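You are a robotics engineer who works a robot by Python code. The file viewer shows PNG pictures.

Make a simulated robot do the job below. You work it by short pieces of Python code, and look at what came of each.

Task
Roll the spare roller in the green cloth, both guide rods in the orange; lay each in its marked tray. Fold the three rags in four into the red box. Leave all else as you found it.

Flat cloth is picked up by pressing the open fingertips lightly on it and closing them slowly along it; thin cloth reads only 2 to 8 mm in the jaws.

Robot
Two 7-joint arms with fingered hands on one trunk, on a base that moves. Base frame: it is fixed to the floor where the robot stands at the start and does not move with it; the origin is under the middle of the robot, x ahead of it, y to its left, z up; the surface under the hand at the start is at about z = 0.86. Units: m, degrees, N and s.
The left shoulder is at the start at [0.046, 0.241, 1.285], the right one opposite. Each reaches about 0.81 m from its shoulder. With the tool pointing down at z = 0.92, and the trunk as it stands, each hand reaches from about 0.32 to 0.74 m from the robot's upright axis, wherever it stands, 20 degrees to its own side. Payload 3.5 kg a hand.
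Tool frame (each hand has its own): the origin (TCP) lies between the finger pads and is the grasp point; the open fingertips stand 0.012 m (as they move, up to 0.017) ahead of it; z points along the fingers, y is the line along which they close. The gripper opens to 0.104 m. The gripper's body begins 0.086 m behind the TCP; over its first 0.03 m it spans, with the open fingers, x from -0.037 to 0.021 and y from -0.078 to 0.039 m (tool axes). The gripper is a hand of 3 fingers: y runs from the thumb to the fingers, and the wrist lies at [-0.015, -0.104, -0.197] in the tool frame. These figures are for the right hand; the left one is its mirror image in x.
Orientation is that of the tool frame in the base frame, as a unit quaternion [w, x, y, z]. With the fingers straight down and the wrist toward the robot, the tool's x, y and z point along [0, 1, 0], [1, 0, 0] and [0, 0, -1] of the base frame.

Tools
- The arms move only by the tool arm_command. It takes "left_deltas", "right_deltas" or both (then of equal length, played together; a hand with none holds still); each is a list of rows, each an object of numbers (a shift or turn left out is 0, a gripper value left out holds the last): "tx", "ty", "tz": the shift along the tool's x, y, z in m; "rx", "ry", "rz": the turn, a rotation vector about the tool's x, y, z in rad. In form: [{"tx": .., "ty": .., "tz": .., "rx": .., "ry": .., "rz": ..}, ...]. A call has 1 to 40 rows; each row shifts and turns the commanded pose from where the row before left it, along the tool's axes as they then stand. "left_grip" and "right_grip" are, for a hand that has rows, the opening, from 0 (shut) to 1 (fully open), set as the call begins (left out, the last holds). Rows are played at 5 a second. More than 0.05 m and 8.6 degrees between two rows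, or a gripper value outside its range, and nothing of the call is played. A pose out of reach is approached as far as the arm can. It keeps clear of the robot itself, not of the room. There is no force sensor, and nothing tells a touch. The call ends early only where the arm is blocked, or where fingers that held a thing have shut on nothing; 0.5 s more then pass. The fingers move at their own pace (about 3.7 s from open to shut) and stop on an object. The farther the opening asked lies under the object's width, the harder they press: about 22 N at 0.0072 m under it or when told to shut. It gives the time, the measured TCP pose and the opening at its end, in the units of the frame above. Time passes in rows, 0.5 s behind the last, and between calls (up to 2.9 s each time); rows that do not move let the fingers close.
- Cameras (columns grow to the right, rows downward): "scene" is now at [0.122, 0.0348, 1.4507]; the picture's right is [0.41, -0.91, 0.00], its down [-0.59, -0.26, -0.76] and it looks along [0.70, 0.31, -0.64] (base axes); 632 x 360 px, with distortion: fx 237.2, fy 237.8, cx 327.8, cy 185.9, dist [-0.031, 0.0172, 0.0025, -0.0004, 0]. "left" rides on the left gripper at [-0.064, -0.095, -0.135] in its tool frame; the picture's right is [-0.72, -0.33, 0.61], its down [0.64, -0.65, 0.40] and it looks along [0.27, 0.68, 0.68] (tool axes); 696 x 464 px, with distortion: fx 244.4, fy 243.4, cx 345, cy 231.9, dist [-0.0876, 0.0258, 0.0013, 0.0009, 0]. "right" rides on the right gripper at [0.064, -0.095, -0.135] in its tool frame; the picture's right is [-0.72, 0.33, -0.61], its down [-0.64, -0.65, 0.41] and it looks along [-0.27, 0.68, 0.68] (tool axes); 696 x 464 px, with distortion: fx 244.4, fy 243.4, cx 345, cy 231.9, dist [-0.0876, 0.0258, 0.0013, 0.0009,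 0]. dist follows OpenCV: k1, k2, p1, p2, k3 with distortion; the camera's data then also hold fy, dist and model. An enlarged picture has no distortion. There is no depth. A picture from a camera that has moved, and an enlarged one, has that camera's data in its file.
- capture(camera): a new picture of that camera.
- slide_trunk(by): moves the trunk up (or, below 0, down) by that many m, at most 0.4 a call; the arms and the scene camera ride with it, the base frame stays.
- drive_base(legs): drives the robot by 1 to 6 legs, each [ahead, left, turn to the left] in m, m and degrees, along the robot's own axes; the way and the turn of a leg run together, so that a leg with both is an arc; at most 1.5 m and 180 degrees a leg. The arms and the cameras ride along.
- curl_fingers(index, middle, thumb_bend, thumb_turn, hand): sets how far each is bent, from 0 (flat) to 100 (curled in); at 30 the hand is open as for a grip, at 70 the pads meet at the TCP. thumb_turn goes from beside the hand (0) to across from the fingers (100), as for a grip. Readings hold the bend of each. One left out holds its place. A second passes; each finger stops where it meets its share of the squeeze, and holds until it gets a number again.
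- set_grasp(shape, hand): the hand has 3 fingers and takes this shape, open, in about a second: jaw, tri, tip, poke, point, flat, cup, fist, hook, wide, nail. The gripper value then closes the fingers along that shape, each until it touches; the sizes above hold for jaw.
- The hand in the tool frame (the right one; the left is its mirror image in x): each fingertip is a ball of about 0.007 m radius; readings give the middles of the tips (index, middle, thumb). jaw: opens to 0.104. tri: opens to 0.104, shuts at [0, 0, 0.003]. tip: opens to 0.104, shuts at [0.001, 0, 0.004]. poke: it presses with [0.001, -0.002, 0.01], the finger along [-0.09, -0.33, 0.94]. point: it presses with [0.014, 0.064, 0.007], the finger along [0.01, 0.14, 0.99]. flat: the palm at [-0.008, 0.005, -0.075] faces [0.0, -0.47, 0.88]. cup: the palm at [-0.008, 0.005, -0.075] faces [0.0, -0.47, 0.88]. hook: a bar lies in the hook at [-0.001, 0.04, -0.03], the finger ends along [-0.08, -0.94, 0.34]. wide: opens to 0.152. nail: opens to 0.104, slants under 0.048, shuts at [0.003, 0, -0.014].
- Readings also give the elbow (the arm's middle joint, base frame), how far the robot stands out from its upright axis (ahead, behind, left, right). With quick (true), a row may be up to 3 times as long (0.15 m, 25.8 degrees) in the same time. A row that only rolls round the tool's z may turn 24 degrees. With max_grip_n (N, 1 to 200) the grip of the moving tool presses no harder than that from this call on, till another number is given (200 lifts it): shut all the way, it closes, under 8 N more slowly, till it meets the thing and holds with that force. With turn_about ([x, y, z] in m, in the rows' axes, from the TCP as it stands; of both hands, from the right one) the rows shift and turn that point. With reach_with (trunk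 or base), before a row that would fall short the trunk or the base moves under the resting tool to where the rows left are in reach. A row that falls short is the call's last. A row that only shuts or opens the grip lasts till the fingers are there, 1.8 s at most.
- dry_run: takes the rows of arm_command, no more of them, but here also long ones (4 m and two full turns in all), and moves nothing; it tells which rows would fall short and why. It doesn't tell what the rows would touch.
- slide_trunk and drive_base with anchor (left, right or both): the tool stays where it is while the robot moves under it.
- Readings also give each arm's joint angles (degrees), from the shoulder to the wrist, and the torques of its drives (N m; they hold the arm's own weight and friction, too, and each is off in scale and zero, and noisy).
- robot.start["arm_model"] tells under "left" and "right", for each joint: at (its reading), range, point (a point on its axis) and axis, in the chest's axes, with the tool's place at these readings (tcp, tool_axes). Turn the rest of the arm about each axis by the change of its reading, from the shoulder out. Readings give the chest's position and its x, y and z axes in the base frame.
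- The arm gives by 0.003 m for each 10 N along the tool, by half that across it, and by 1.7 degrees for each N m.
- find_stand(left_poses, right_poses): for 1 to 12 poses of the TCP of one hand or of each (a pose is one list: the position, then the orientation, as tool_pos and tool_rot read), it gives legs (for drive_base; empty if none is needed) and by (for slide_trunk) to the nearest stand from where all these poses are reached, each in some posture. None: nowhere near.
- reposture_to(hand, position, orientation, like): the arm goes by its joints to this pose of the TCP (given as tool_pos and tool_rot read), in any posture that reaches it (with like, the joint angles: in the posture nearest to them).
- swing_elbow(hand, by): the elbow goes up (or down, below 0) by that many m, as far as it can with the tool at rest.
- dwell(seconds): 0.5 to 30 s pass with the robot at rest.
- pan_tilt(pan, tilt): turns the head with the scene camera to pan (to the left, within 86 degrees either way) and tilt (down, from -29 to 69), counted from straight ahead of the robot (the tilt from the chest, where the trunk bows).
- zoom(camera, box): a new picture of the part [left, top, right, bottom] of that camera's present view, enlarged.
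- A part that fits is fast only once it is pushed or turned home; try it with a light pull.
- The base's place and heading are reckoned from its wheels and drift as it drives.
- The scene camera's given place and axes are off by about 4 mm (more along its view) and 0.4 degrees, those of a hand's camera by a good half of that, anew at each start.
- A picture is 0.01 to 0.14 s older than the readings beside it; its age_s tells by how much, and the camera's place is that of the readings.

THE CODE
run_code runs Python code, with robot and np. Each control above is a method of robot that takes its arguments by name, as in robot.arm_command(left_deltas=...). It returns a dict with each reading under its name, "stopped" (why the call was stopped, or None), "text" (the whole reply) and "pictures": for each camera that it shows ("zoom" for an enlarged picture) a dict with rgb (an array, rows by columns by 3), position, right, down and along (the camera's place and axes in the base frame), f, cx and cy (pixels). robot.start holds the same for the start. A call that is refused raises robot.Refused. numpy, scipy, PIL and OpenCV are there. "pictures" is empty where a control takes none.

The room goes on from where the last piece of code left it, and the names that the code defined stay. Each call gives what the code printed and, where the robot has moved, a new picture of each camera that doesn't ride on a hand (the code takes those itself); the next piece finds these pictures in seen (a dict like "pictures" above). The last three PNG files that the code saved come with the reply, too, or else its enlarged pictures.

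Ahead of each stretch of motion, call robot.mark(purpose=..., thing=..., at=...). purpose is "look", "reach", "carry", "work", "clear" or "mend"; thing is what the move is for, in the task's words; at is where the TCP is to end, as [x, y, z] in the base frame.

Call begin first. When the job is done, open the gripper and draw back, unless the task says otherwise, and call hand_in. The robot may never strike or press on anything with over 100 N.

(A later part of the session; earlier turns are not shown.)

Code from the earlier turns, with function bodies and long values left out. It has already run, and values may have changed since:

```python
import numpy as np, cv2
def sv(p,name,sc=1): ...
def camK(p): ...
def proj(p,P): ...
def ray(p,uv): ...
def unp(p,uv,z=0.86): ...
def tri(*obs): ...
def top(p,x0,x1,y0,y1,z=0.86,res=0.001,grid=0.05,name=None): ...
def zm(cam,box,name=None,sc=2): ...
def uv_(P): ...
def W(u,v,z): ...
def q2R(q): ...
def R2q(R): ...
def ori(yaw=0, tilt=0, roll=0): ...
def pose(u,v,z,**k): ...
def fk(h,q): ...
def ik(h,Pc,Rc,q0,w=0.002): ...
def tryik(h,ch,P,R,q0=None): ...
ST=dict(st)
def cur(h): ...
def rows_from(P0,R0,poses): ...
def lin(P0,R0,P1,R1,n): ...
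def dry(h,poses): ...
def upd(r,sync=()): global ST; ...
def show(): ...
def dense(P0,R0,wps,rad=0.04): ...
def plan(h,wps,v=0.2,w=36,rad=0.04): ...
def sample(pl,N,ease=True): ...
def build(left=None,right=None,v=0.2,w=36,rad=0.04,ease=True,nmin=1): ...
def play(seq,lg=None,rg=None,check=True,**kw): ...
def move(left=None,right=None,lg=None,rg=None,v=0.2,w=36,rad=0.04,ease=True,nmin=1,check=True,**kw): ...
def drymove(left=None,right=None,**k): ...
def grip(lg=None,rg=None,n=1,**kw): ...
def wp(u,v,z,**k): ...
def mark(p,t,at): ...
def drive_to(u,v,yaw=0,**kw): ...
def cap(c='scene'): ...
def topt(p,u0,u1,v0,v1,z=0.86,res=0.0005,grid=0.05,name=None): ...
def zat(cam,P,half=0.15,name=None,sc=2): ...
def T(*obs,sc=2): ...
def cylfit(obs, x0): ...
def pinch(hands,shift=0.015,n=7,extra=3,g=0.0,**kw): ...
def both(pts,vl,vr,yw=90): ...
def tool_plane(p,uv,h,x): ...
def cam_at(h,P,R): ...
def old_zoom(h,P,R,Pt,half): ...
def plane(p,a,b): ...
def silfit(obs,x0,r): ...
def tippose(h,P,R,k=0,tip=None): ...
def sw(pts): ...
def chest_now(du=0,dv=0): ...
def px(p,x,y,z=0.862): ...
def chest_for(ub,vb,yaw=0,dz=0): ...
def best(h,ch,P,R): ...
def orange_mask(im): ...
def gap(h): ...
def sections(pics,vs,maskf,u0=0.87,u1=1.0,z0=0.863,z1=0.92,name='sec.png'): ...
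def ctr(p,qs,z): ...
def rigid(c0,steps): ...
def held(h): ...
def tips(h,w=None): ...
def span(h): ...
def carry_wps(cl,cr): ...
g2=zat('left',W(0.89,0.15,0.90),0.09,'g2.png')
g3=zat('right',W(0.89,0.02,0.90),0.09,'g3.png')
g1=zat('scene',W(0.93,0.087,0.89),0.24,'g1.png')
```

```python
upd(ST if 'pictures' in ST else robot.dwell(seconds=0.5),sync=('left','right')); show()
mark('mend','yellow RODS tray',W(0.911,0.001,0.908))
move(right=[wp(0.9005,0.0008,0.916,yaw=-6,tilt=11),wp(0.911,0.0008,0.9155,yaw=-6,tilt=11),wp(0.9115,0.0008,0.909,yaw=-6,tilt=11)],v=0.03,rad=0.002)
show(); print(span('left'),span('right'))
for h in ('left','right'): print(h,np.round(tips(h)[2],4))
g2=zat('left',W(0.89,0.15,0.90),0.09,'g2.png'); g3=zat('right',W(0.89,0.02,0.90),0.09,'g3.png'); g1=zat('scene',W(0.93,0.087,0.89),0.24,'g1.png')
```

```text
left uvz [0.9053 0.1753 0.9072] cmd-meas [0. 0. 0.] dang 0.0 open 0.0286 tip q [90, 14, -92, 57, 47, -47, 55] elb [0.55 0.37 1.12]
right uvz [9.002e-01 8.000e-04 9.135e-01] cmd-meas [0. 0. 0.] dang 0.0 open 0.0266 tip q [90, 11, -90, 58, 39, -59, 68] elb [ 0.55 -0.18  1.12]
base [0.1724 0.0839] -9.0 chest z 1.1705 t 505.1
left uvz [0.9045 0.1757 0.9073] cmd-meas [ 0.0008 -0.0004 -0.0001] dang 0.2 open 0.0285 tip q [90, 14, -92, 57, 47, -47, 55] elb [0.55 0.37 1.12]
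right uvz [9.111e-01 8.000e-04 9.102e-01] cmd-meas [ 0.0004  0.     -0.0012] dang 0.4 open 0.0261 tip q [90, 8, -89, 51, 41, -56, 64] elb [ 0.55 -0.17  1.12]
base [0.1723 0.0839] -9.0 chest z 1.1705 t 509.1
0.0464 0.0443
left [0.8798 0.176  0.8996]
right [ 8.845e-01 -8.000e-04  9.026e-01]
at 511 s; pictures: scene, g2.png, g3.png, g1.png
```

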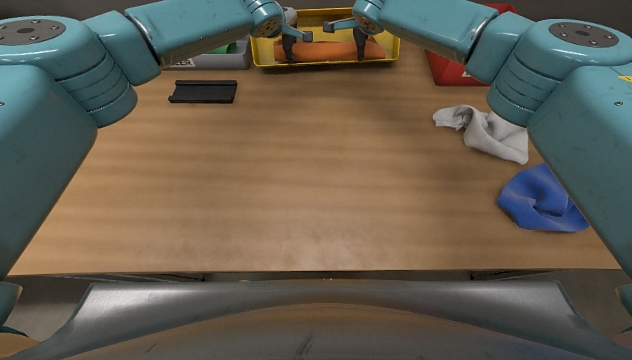

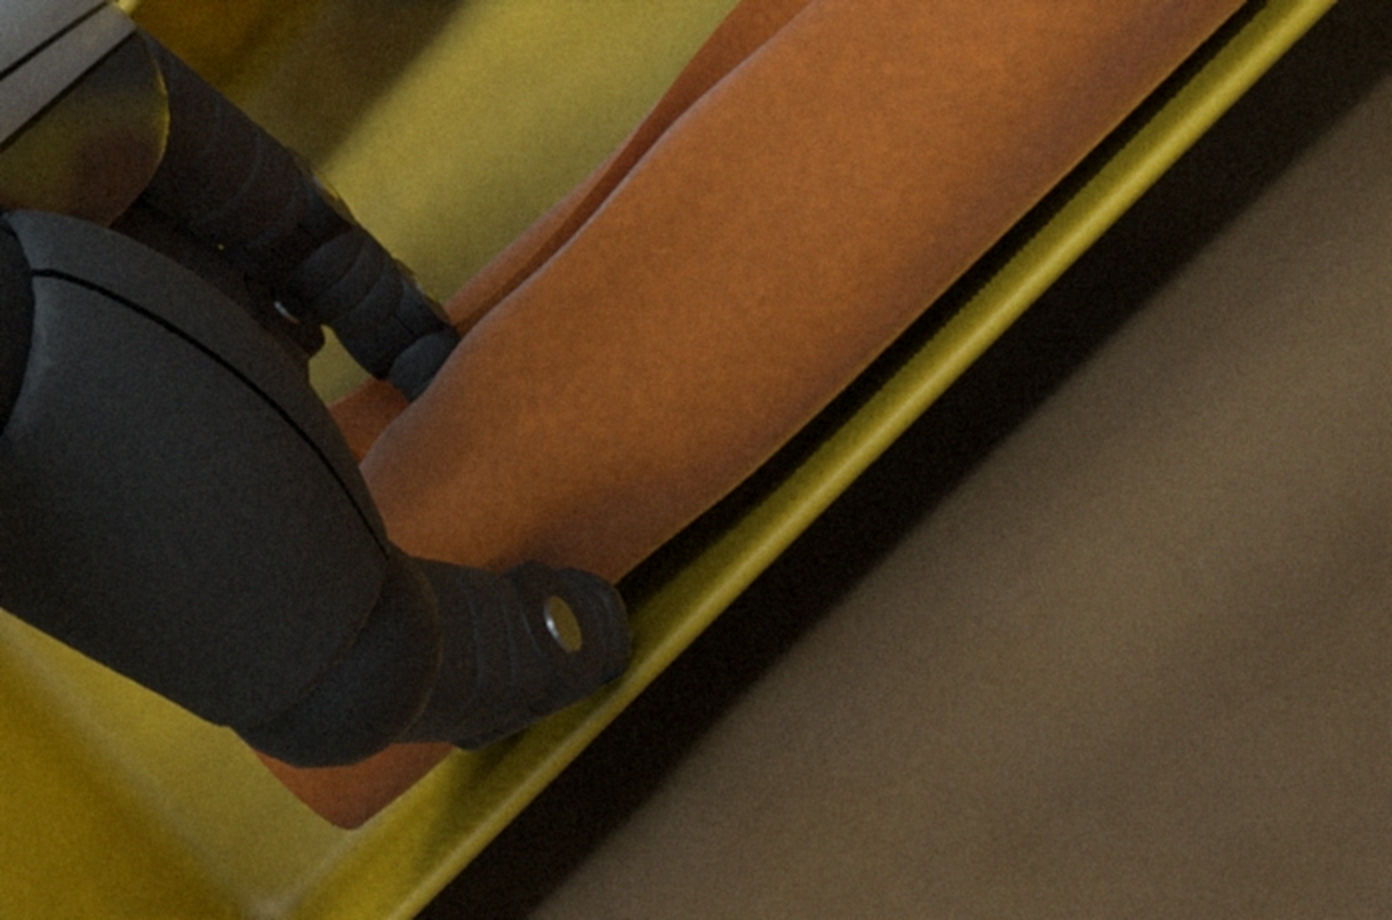

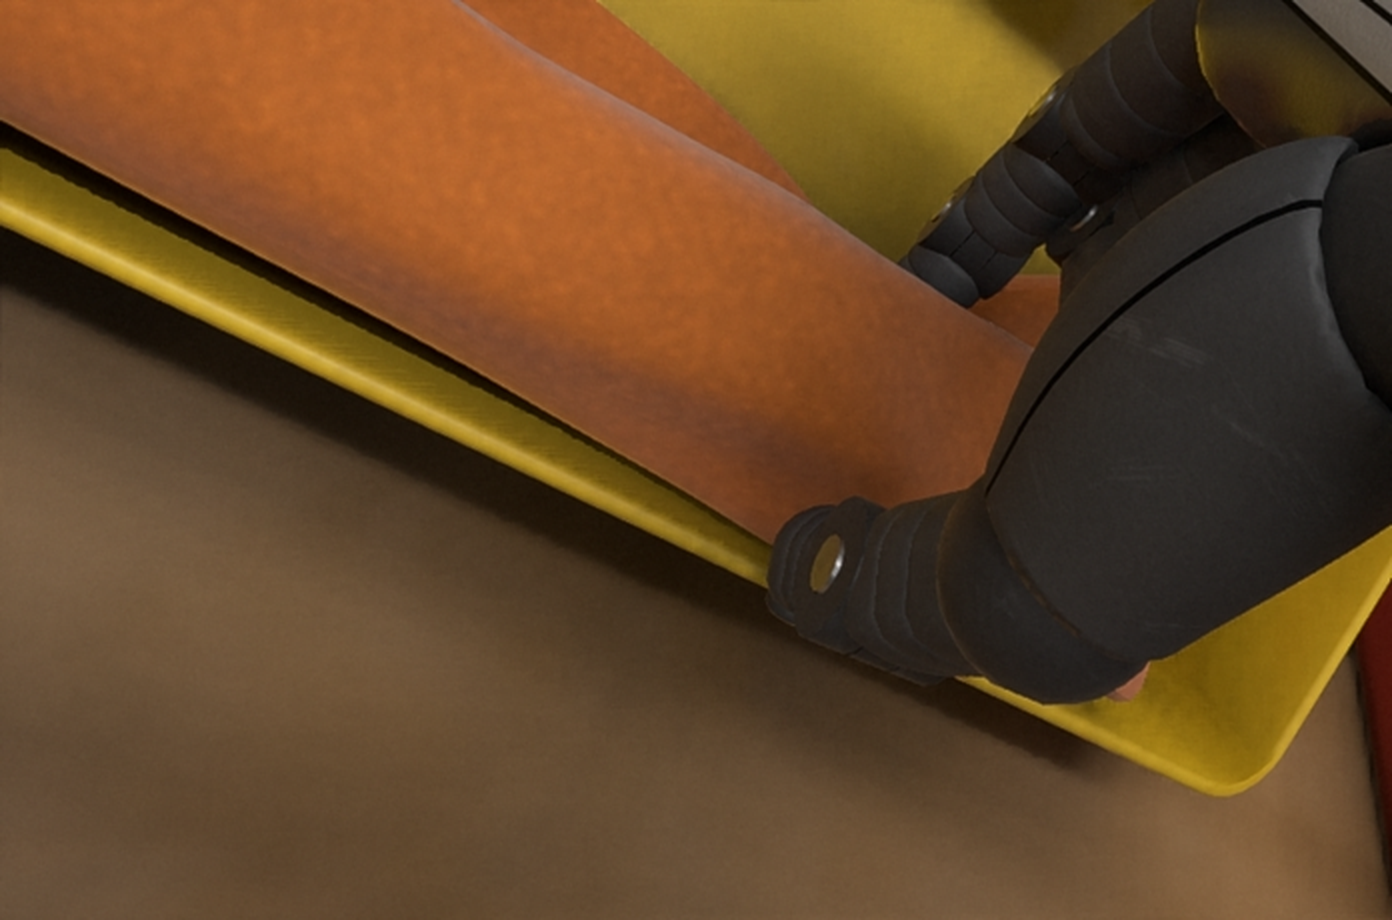

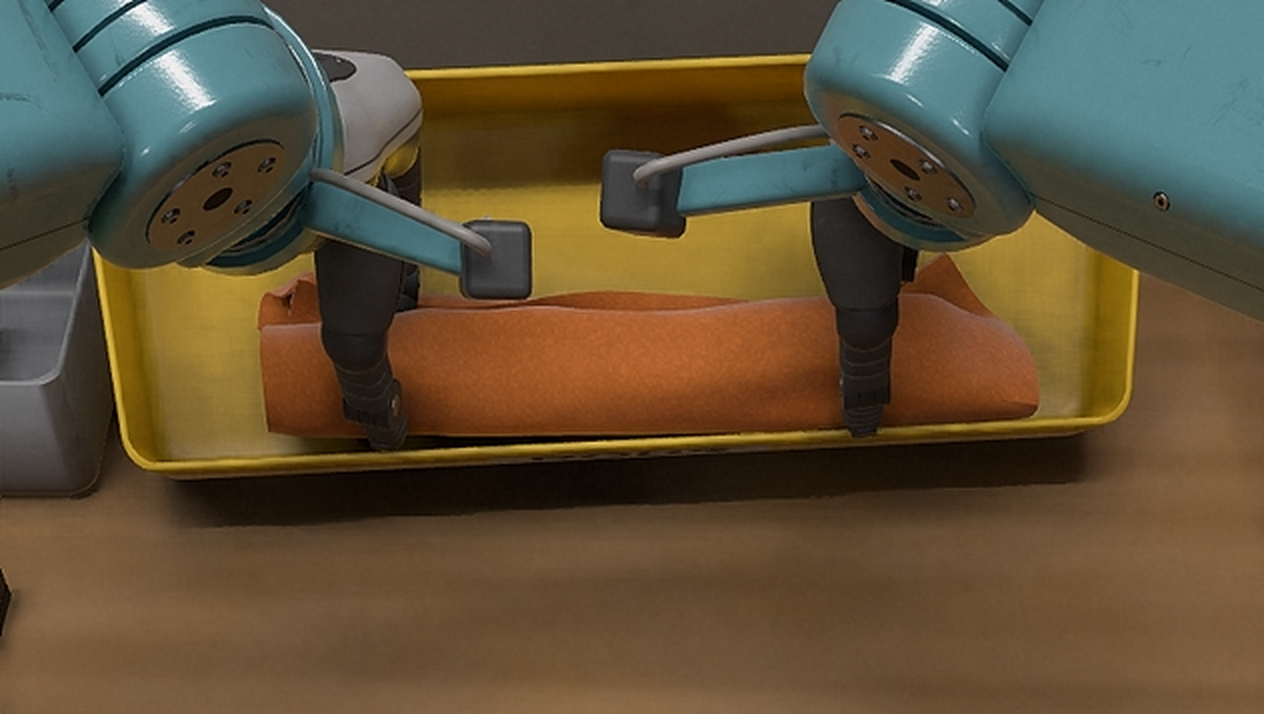

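```python
mark('mend','yellow RODS tray',W(0.87,0.176,0.908))
move(left=[wp(0.889,0.1755,0.9085,yaw=-6,tilt=11)],right=[wp(0.887,0.0008,0.9105,yaw=-6,tilt=11)],v=0.04)
show(); print(span('left'),span('right'))
for h in ('left','right'): print(h,np.round(tips(h)[2],4))
g2=zat('left',W(0.875,0.15,0.90),0.09,'g2.png'); g3=zat('right',W(0.875,0.02,0.90),0.09,'g3.png'); g1=zat('scene',W(0.92,0.087,0.89),0.24,'g1.png')
```

```text
left uvz [0.8889 0.1754 0.9088] cmd-meas [ 0.0001  0.0001 -0.0003] dang 0.2 open 0.0285 tip q [91, 17, -92, 64, 46, -50, 58] elb [0.54 0.39 1.12]
right uvz [8.871e-01 4.000e-04 9.102e-01] cmd-meas [-0.0001  0.0004  0.0003] dang 0.2 open 0.0261 tip q [90, 13, -91, 63, 39, -61, 71] elb [ 0.55 -0.19  1.12]
base [0.1724 0.0839] -9.0 chest z 1.1701 t 513.0
0.047 0.0451
left [0.8638 0.1772 0.901 ]
right [ 8.613e-01 -1.000e-04  9.017e-01]
at 515 s; pictures: scene, g2.png, g3.png, g1.png
```

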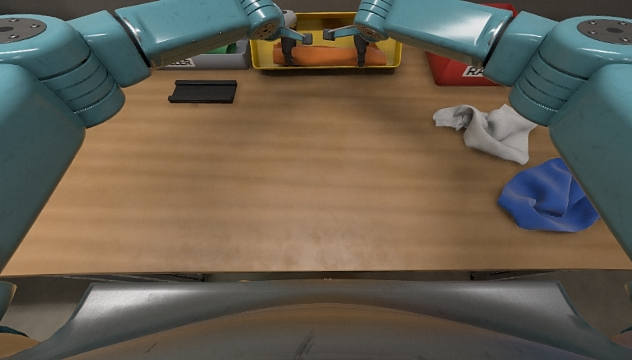

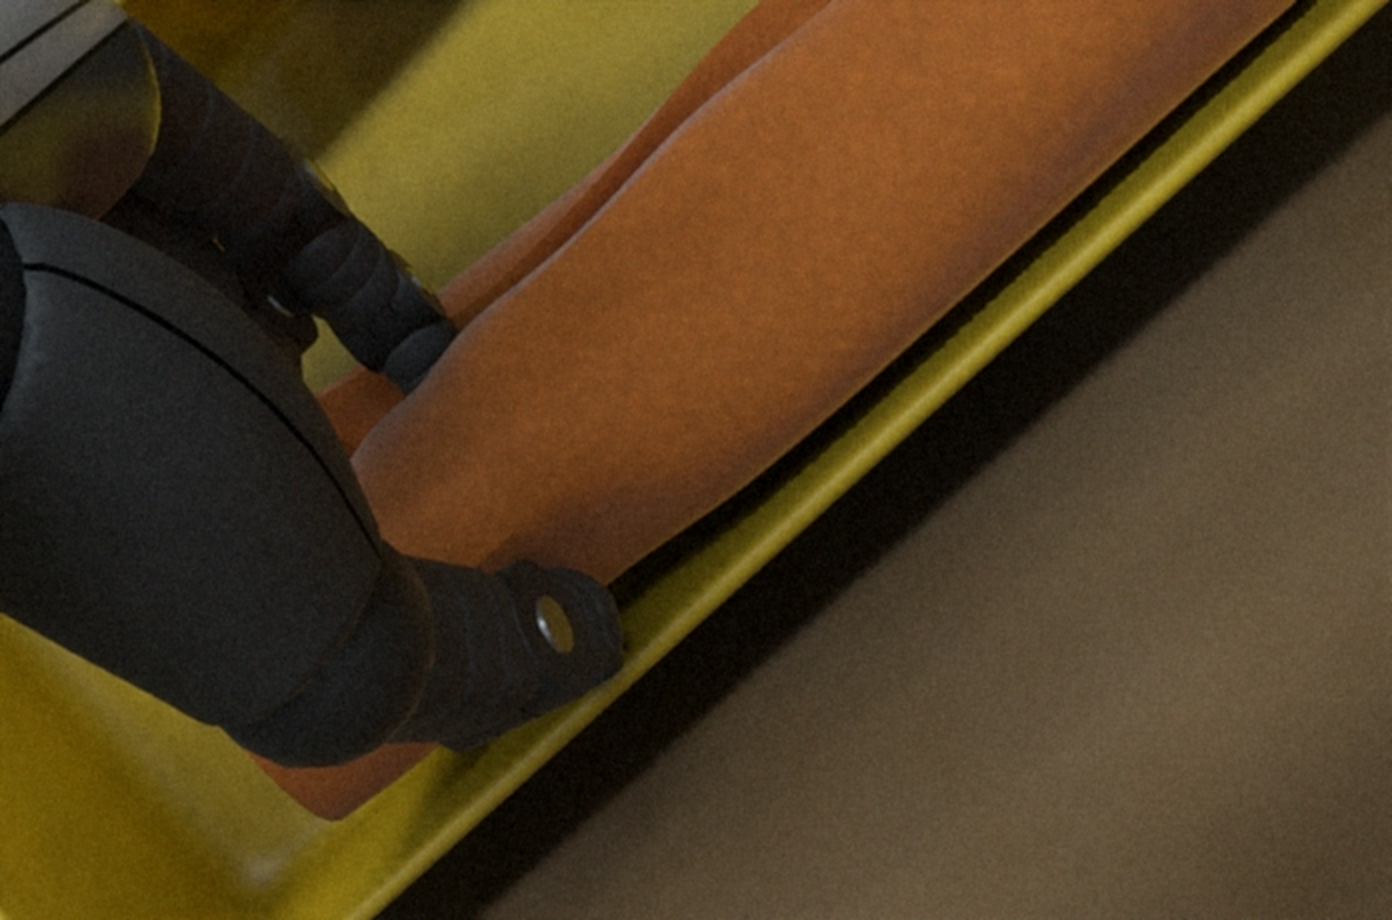

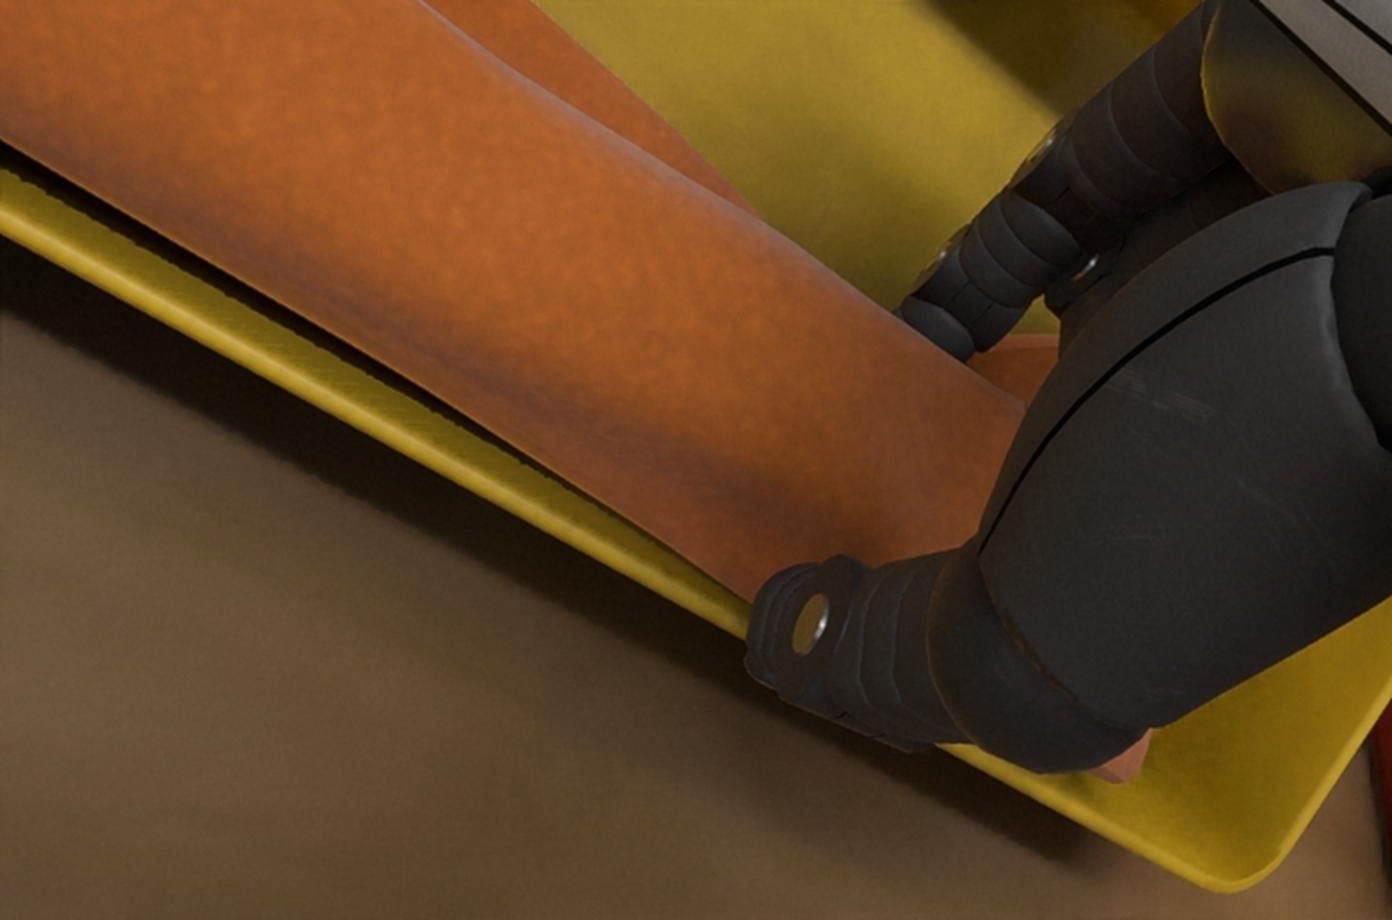

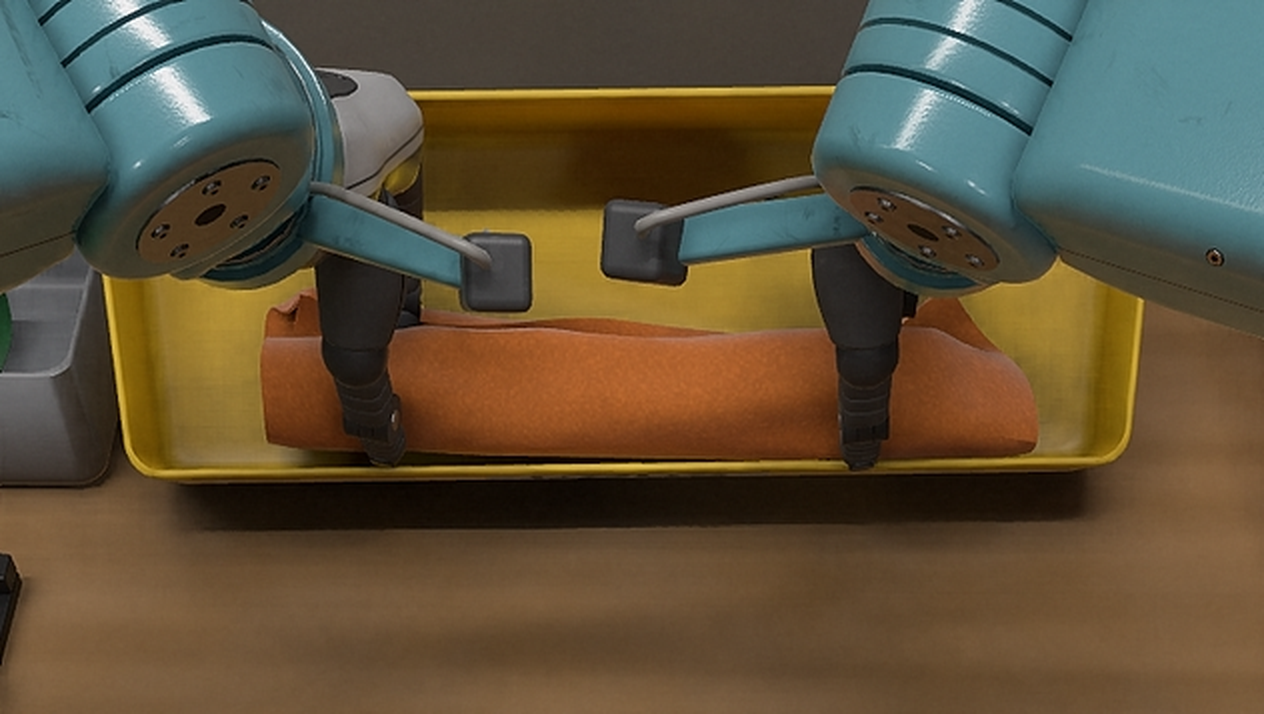

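```python
f=[px(g1,*q,z=0.86) for q in [(180,484),(1085,470)]]; print(np.round(f,3))
fl=np.interp(0.1755,[f[1][1],f[0][1]],[f[1][0],f[0][0]]); fr=np.interp(0.0,[f[1][1],f[0][1]],[f[1][0],f[0][0]])
ul=0.889-(fl-0.870); ur=0.887-(fr-0.870); print(ul,ur)
move(left=[wp(ul,0.1755,0.9085,yaw=-6,tilt=11)],right=[wp(ur,0.0008,0.9105,yaw=-6,tilt=11)],v=0.04)
arc=[(0.008,0.008),(0.018,0.0135),(0.027,0.0165)]
move(left=[wp(ul+a,0.1755,0.9085+b*0.72,yaw=-6,tilt=11) for a,b in arc],right=[wp(ur+a,0.0008,0.9105+b,yaw=-6,tilt=11) for a,b in arc],v=0.025,rad=0.004)
show(); print(span('left'),span('right'))
for h in ('left','right'): print(h,np.round(tips(h)[2],4))
g2=zat('left',W(0.875,0.15,0.90),0.09,'g2.png'); g3=zat('right',W(0.875,0.02,0.90),0.09,'g3.png'); g1=zat('scene',W(0.92,0.087,0.89),0.24,'g1.png')
```

```text
[[ 0.89   0.271  0.86 ]
 [ 0.899 -0.095  0.86 ]]
0.866649931787176 0.8603402455661664
left uvz [0.8934 0.1757 0.9211] cmd-meas [ 0.0002 -0.0002 -0.0007] dang 0.3 open 0.0286 tip q [91, 16, -91, 63, 47, -51, 56] elb [0.54 0.39 1.13]
right uvz [8.867e-01 8.000e-04 9.263e-01] cmd-meas [0.0006 0.     0.0007] dang 0.2 open 0.0261 tip q [91, 14, -90, 64, 40, -63, 70] elb [ 0.55 -0.2   1.13]
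base [0.1724 0.0839] -9.0 chest z 1.1701 t 523.1
0.0457 0.0455
left [0.8685 0.1782 0.913 ]
right [0.8605 0.0013 0.9185]
at 525 s; pictures: scene, g2.png, g3.png, g1.png
```

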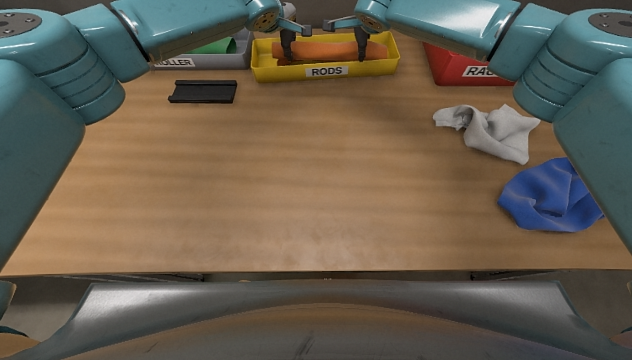

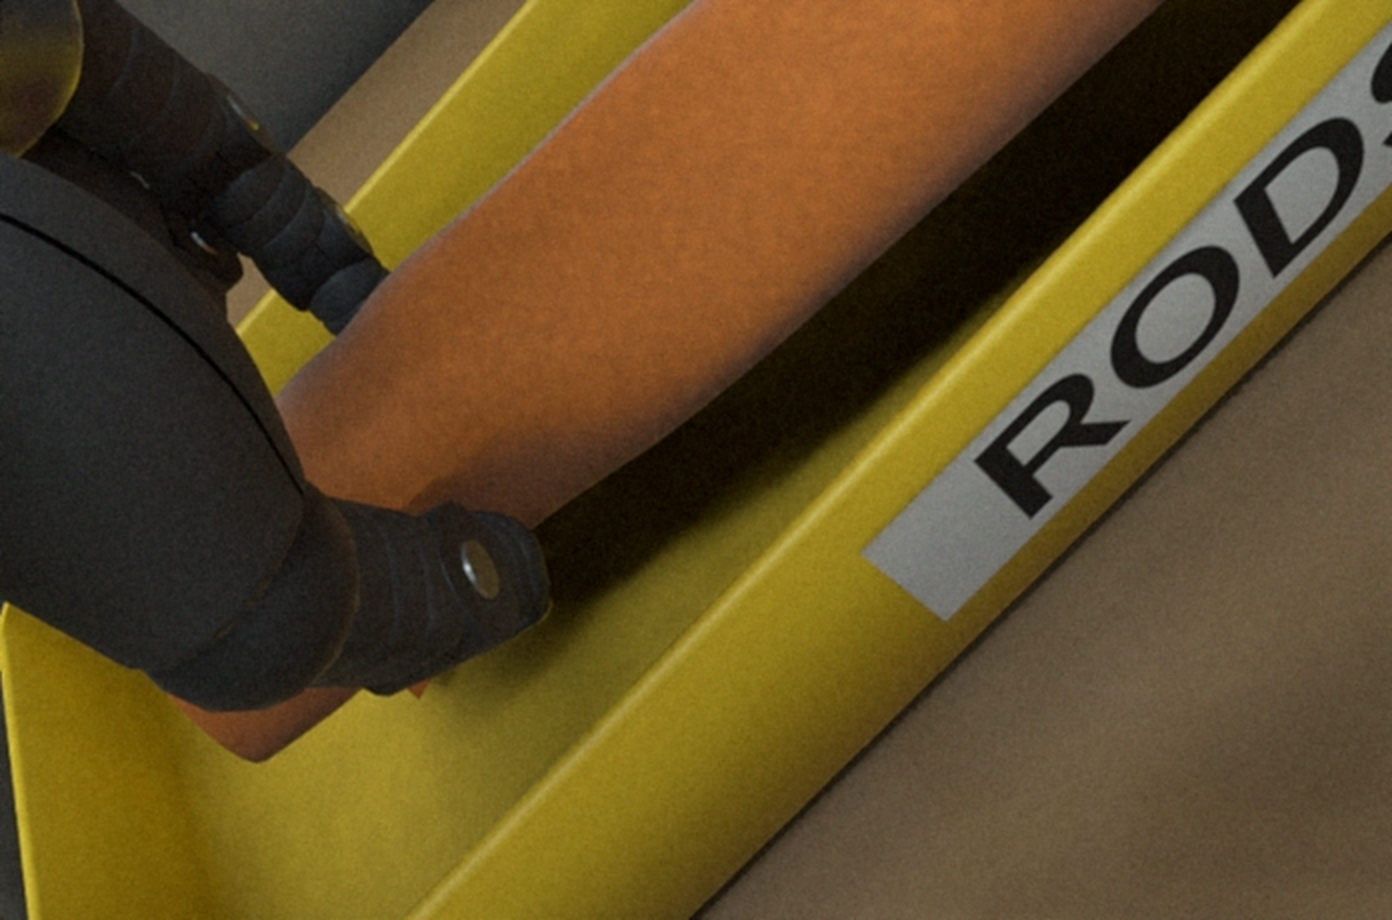

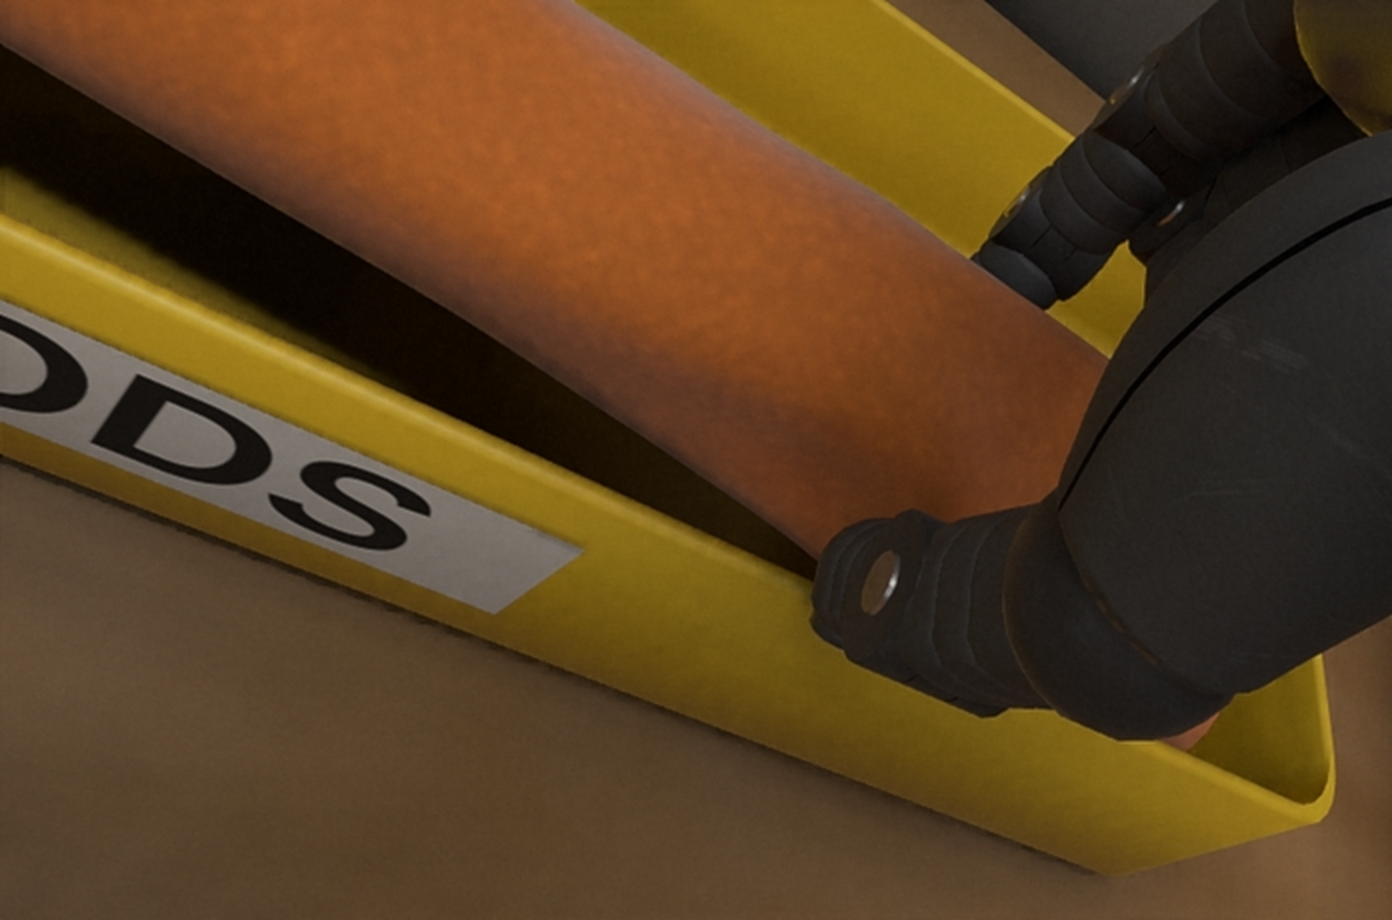

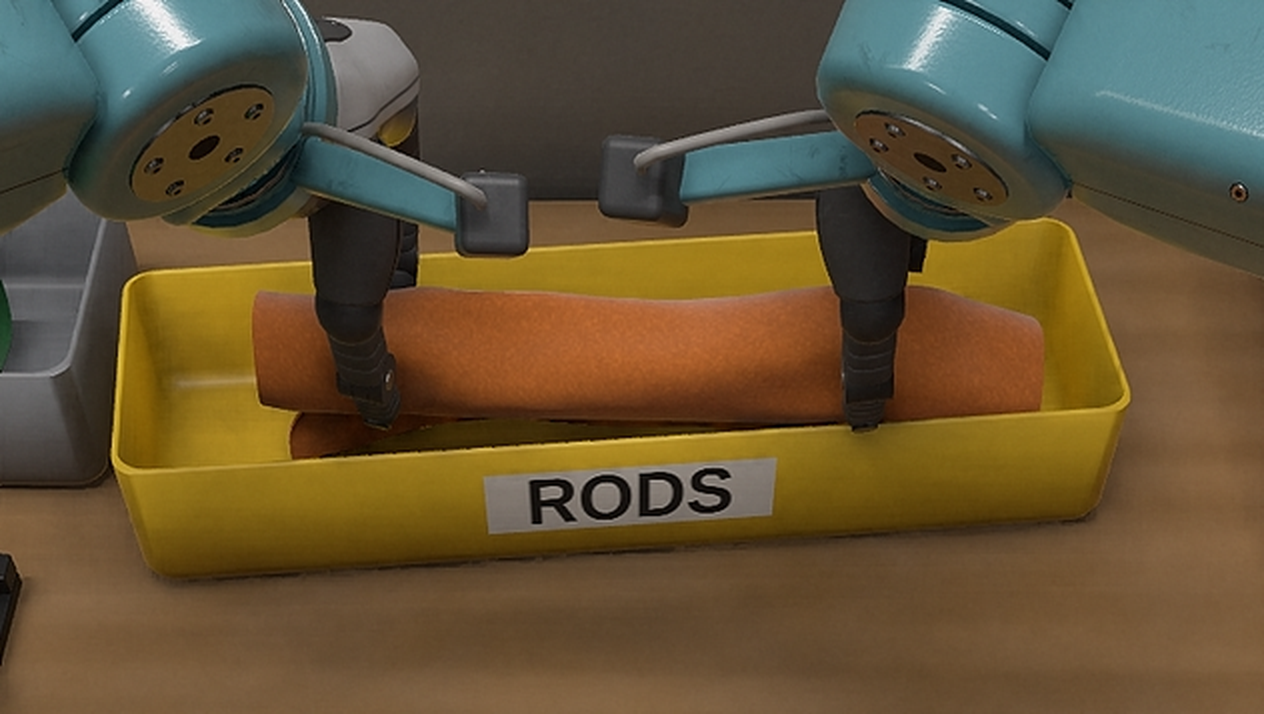

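```python
rim=[px(g1,*q,z=0.907) for q in [(135,470),(1110,408),(135,273),(1055,220)]]; print(np.round(rim,3))
print(np.round(px(g2,700,622,z=0.907),3),np.round(px(g3,780,568,z=0.907),3))
rl=np.interp(0.176,[rim[1][1],rim[0][1]],[rim[1][0],rim[0][0]]); rr=np.interp(0.0,[rim[1][1],rim[0][1]],[rim[1][0],rim[0][0]]); print(rl,rr)
mark('carry','guide rods rolled in the orange cloth',W(rl+0.072,0.176,0.882))
L=[wp(0.894,0.1757,0.922,yaw=-6,tilt=11),wp(0.902,0.176,0.919,yaw=-3,tilt=10),wp(rl+0.069,0.176,0.904,yaw=0,tilt=9),wp(rl+0.072,0.176,0.889,yaw=1,tilt=8)]
R=[wp(0.888,0.0008,0.930,yaw=-6,tilt=11),wp(0.907,0.0008,0.925,yaw=-3,tilt=10),wp(rr+0.064,0.001,0.906,yaw=0,tilt=9),wp(rr+0.072,0.001,0.889,yaw=1,tilt=8)]
move(left=L,right=R,v=0.045,rad=0.004)
print(gap('left'),gap('right'),span('left'),span('right'))
if min(gap('left'),gap('right'))>-0.002:
    move(left=[wp(rl+0.073,0.176,0.882,yaw=1,tilt=7)],right=[wp(rr+0.073,0.001,0.882,yaw=1,tilt=7)],v=0.025)
show(); print(span('left'),span('right'))
g2=zat('left',W(0.90,0.15,0.885),0.09,'g2.png'); g3=zat('right',W(0.91,0.02,0.885),0.09,'g3.png'); g1=zat('scene',W(0.92,0.087,0.89),0.24,'g1.png')
```

```text
[[ 0.837  0.269  0.907]
 [ 0.871 -0.09   0.907]
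 [ 0.951  0.285  0.907]
 [ 0.986 -0.082  0.907]]
[0.849 0.159 0.907] [0.859 0.009 0.907]
0.8455801507537688 0.8626298436627582
-0.00039999999999995595 0.0008000000000000229 0.0462 0.0455
left uvz [0.9176 0.1761 0.8838] cmd-meas [ 0.001  -0.0001 -0.0018] dang 0.3 open 0.0286 tip q [88, 4, -89, 39, 50, -49, 51] elb [0.55 0.32 1.11]
right uvz [0.9348 0.0013 0.883 ] cmd-meas [ 0.0008 -0.0003 -0.001 ] dang 0.4 open 0.0261 tip q [88, -4, -83, 19, 55, -42, 34] elb [ 0.54 -0.1   1.11]
base [0.1724 0.0839] -9.0 chest z 1.1702 t 528.9
0.0462 0.0455
at 530 s; pictures: scene, g2.png, g3.png, g1.png
```

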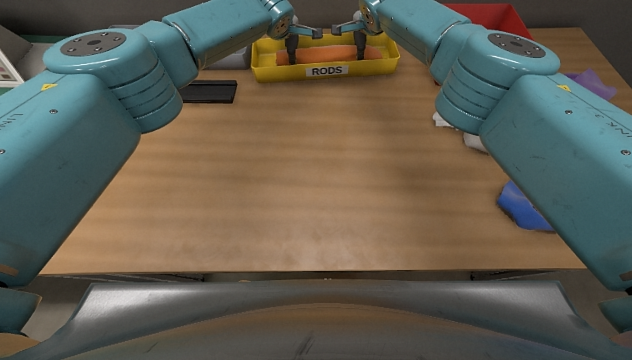

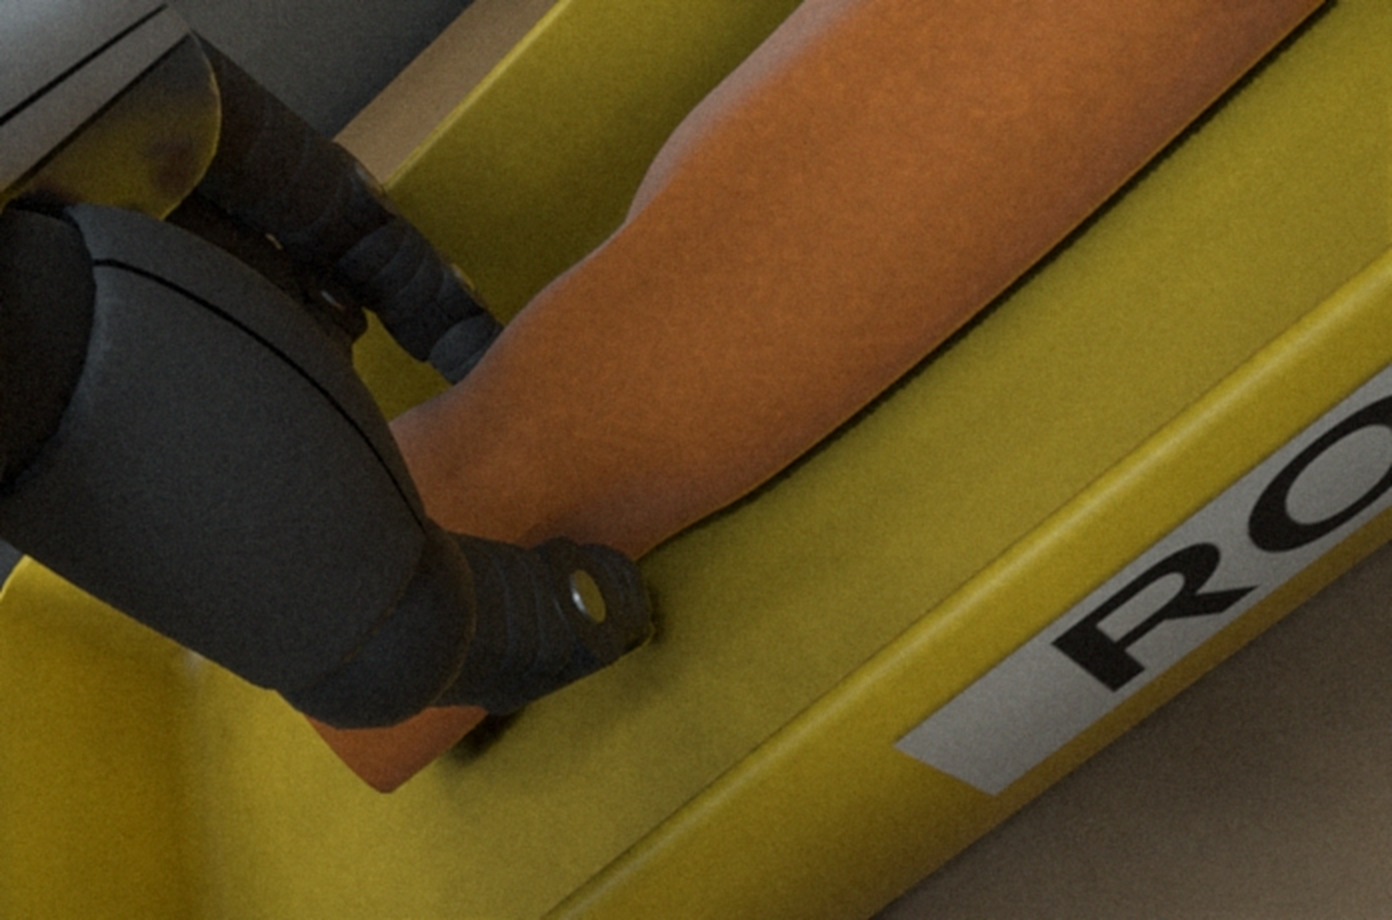

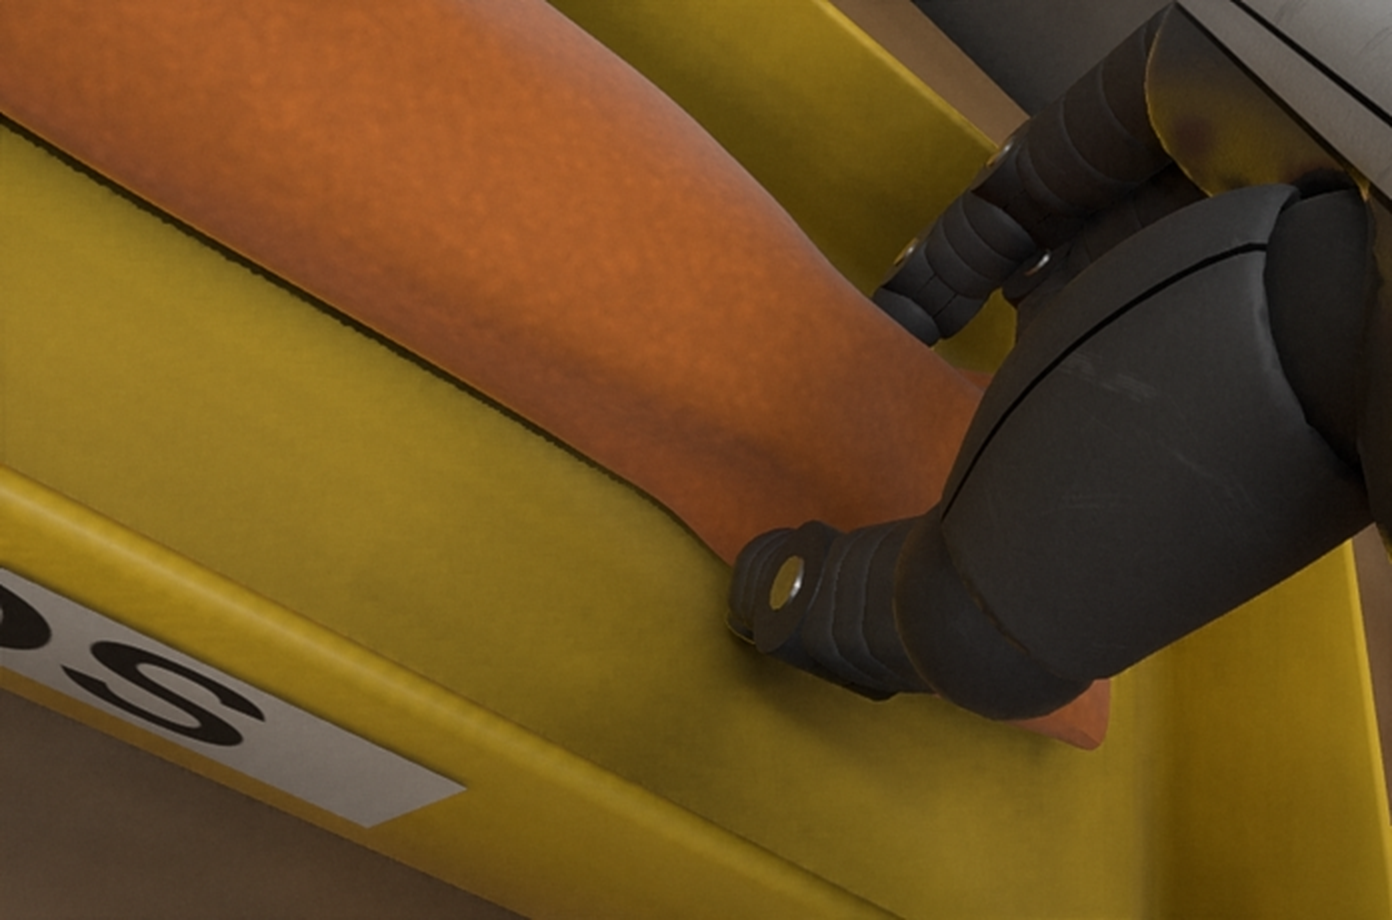

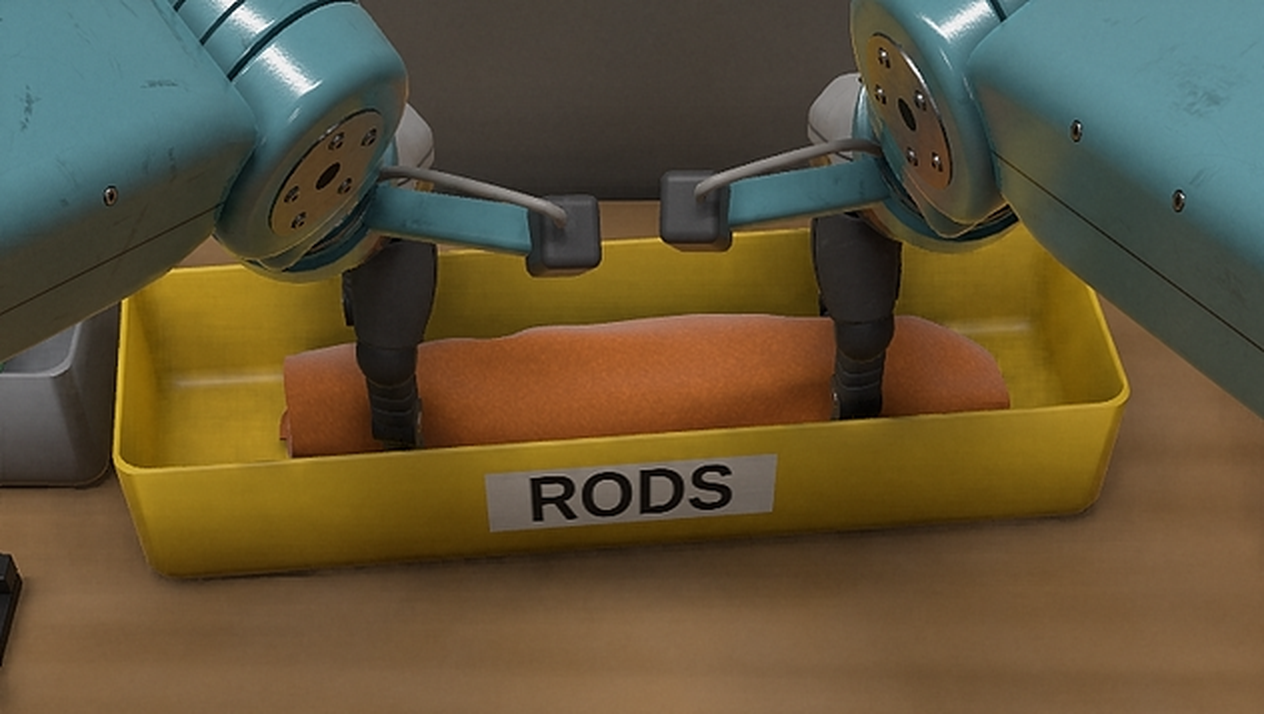

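```python
mark('mend','yellow RODS tray',W(0.938,0.176,0.882))
move(left=[wp(0.939,0.176,0.882,yaw=-4.5,tilt=8.5)],right=[wp(0.936,0.001,0.882,yaw=-4.5,tilt=8)],v=0.025)
show(); print(span('left'),span('right'))
g2=zat('left',W(0.91,0.15,0.885),0.09,'g2.png'); g3=zat('right',W(0.91,0.02,0.885),0.09,'g3.png'); g1=zat('scene',W(0.92,0.087,0.89),0.24,'g1.png')
```

```text
left uvz [0.9378 0.1766 0.8828] cmd-meas [ 0.0012 -0.0006 -0.0008] dang 0.5 open 0.0286 tip q [88, -3, -84, 20, 58, -40, 30] elb [0.54 0.28 1.11]
right uvz [9.358e-01 9.000e-04 8.822e-01] cmd-meas [ 0.0002  0.0001 -0.0002] dang 0.3 open 0.0261 tip q [88, -8, -85, 15, 53, -43, 42] elb [ 0.54 -0.09  1.11]
base [0.1724 0.0839] -9.0 chest z 1.1693 t 531.4
0.0454 0.0455
at 532 s; pictures: scene, g2.png, g3.png, g1.png
```

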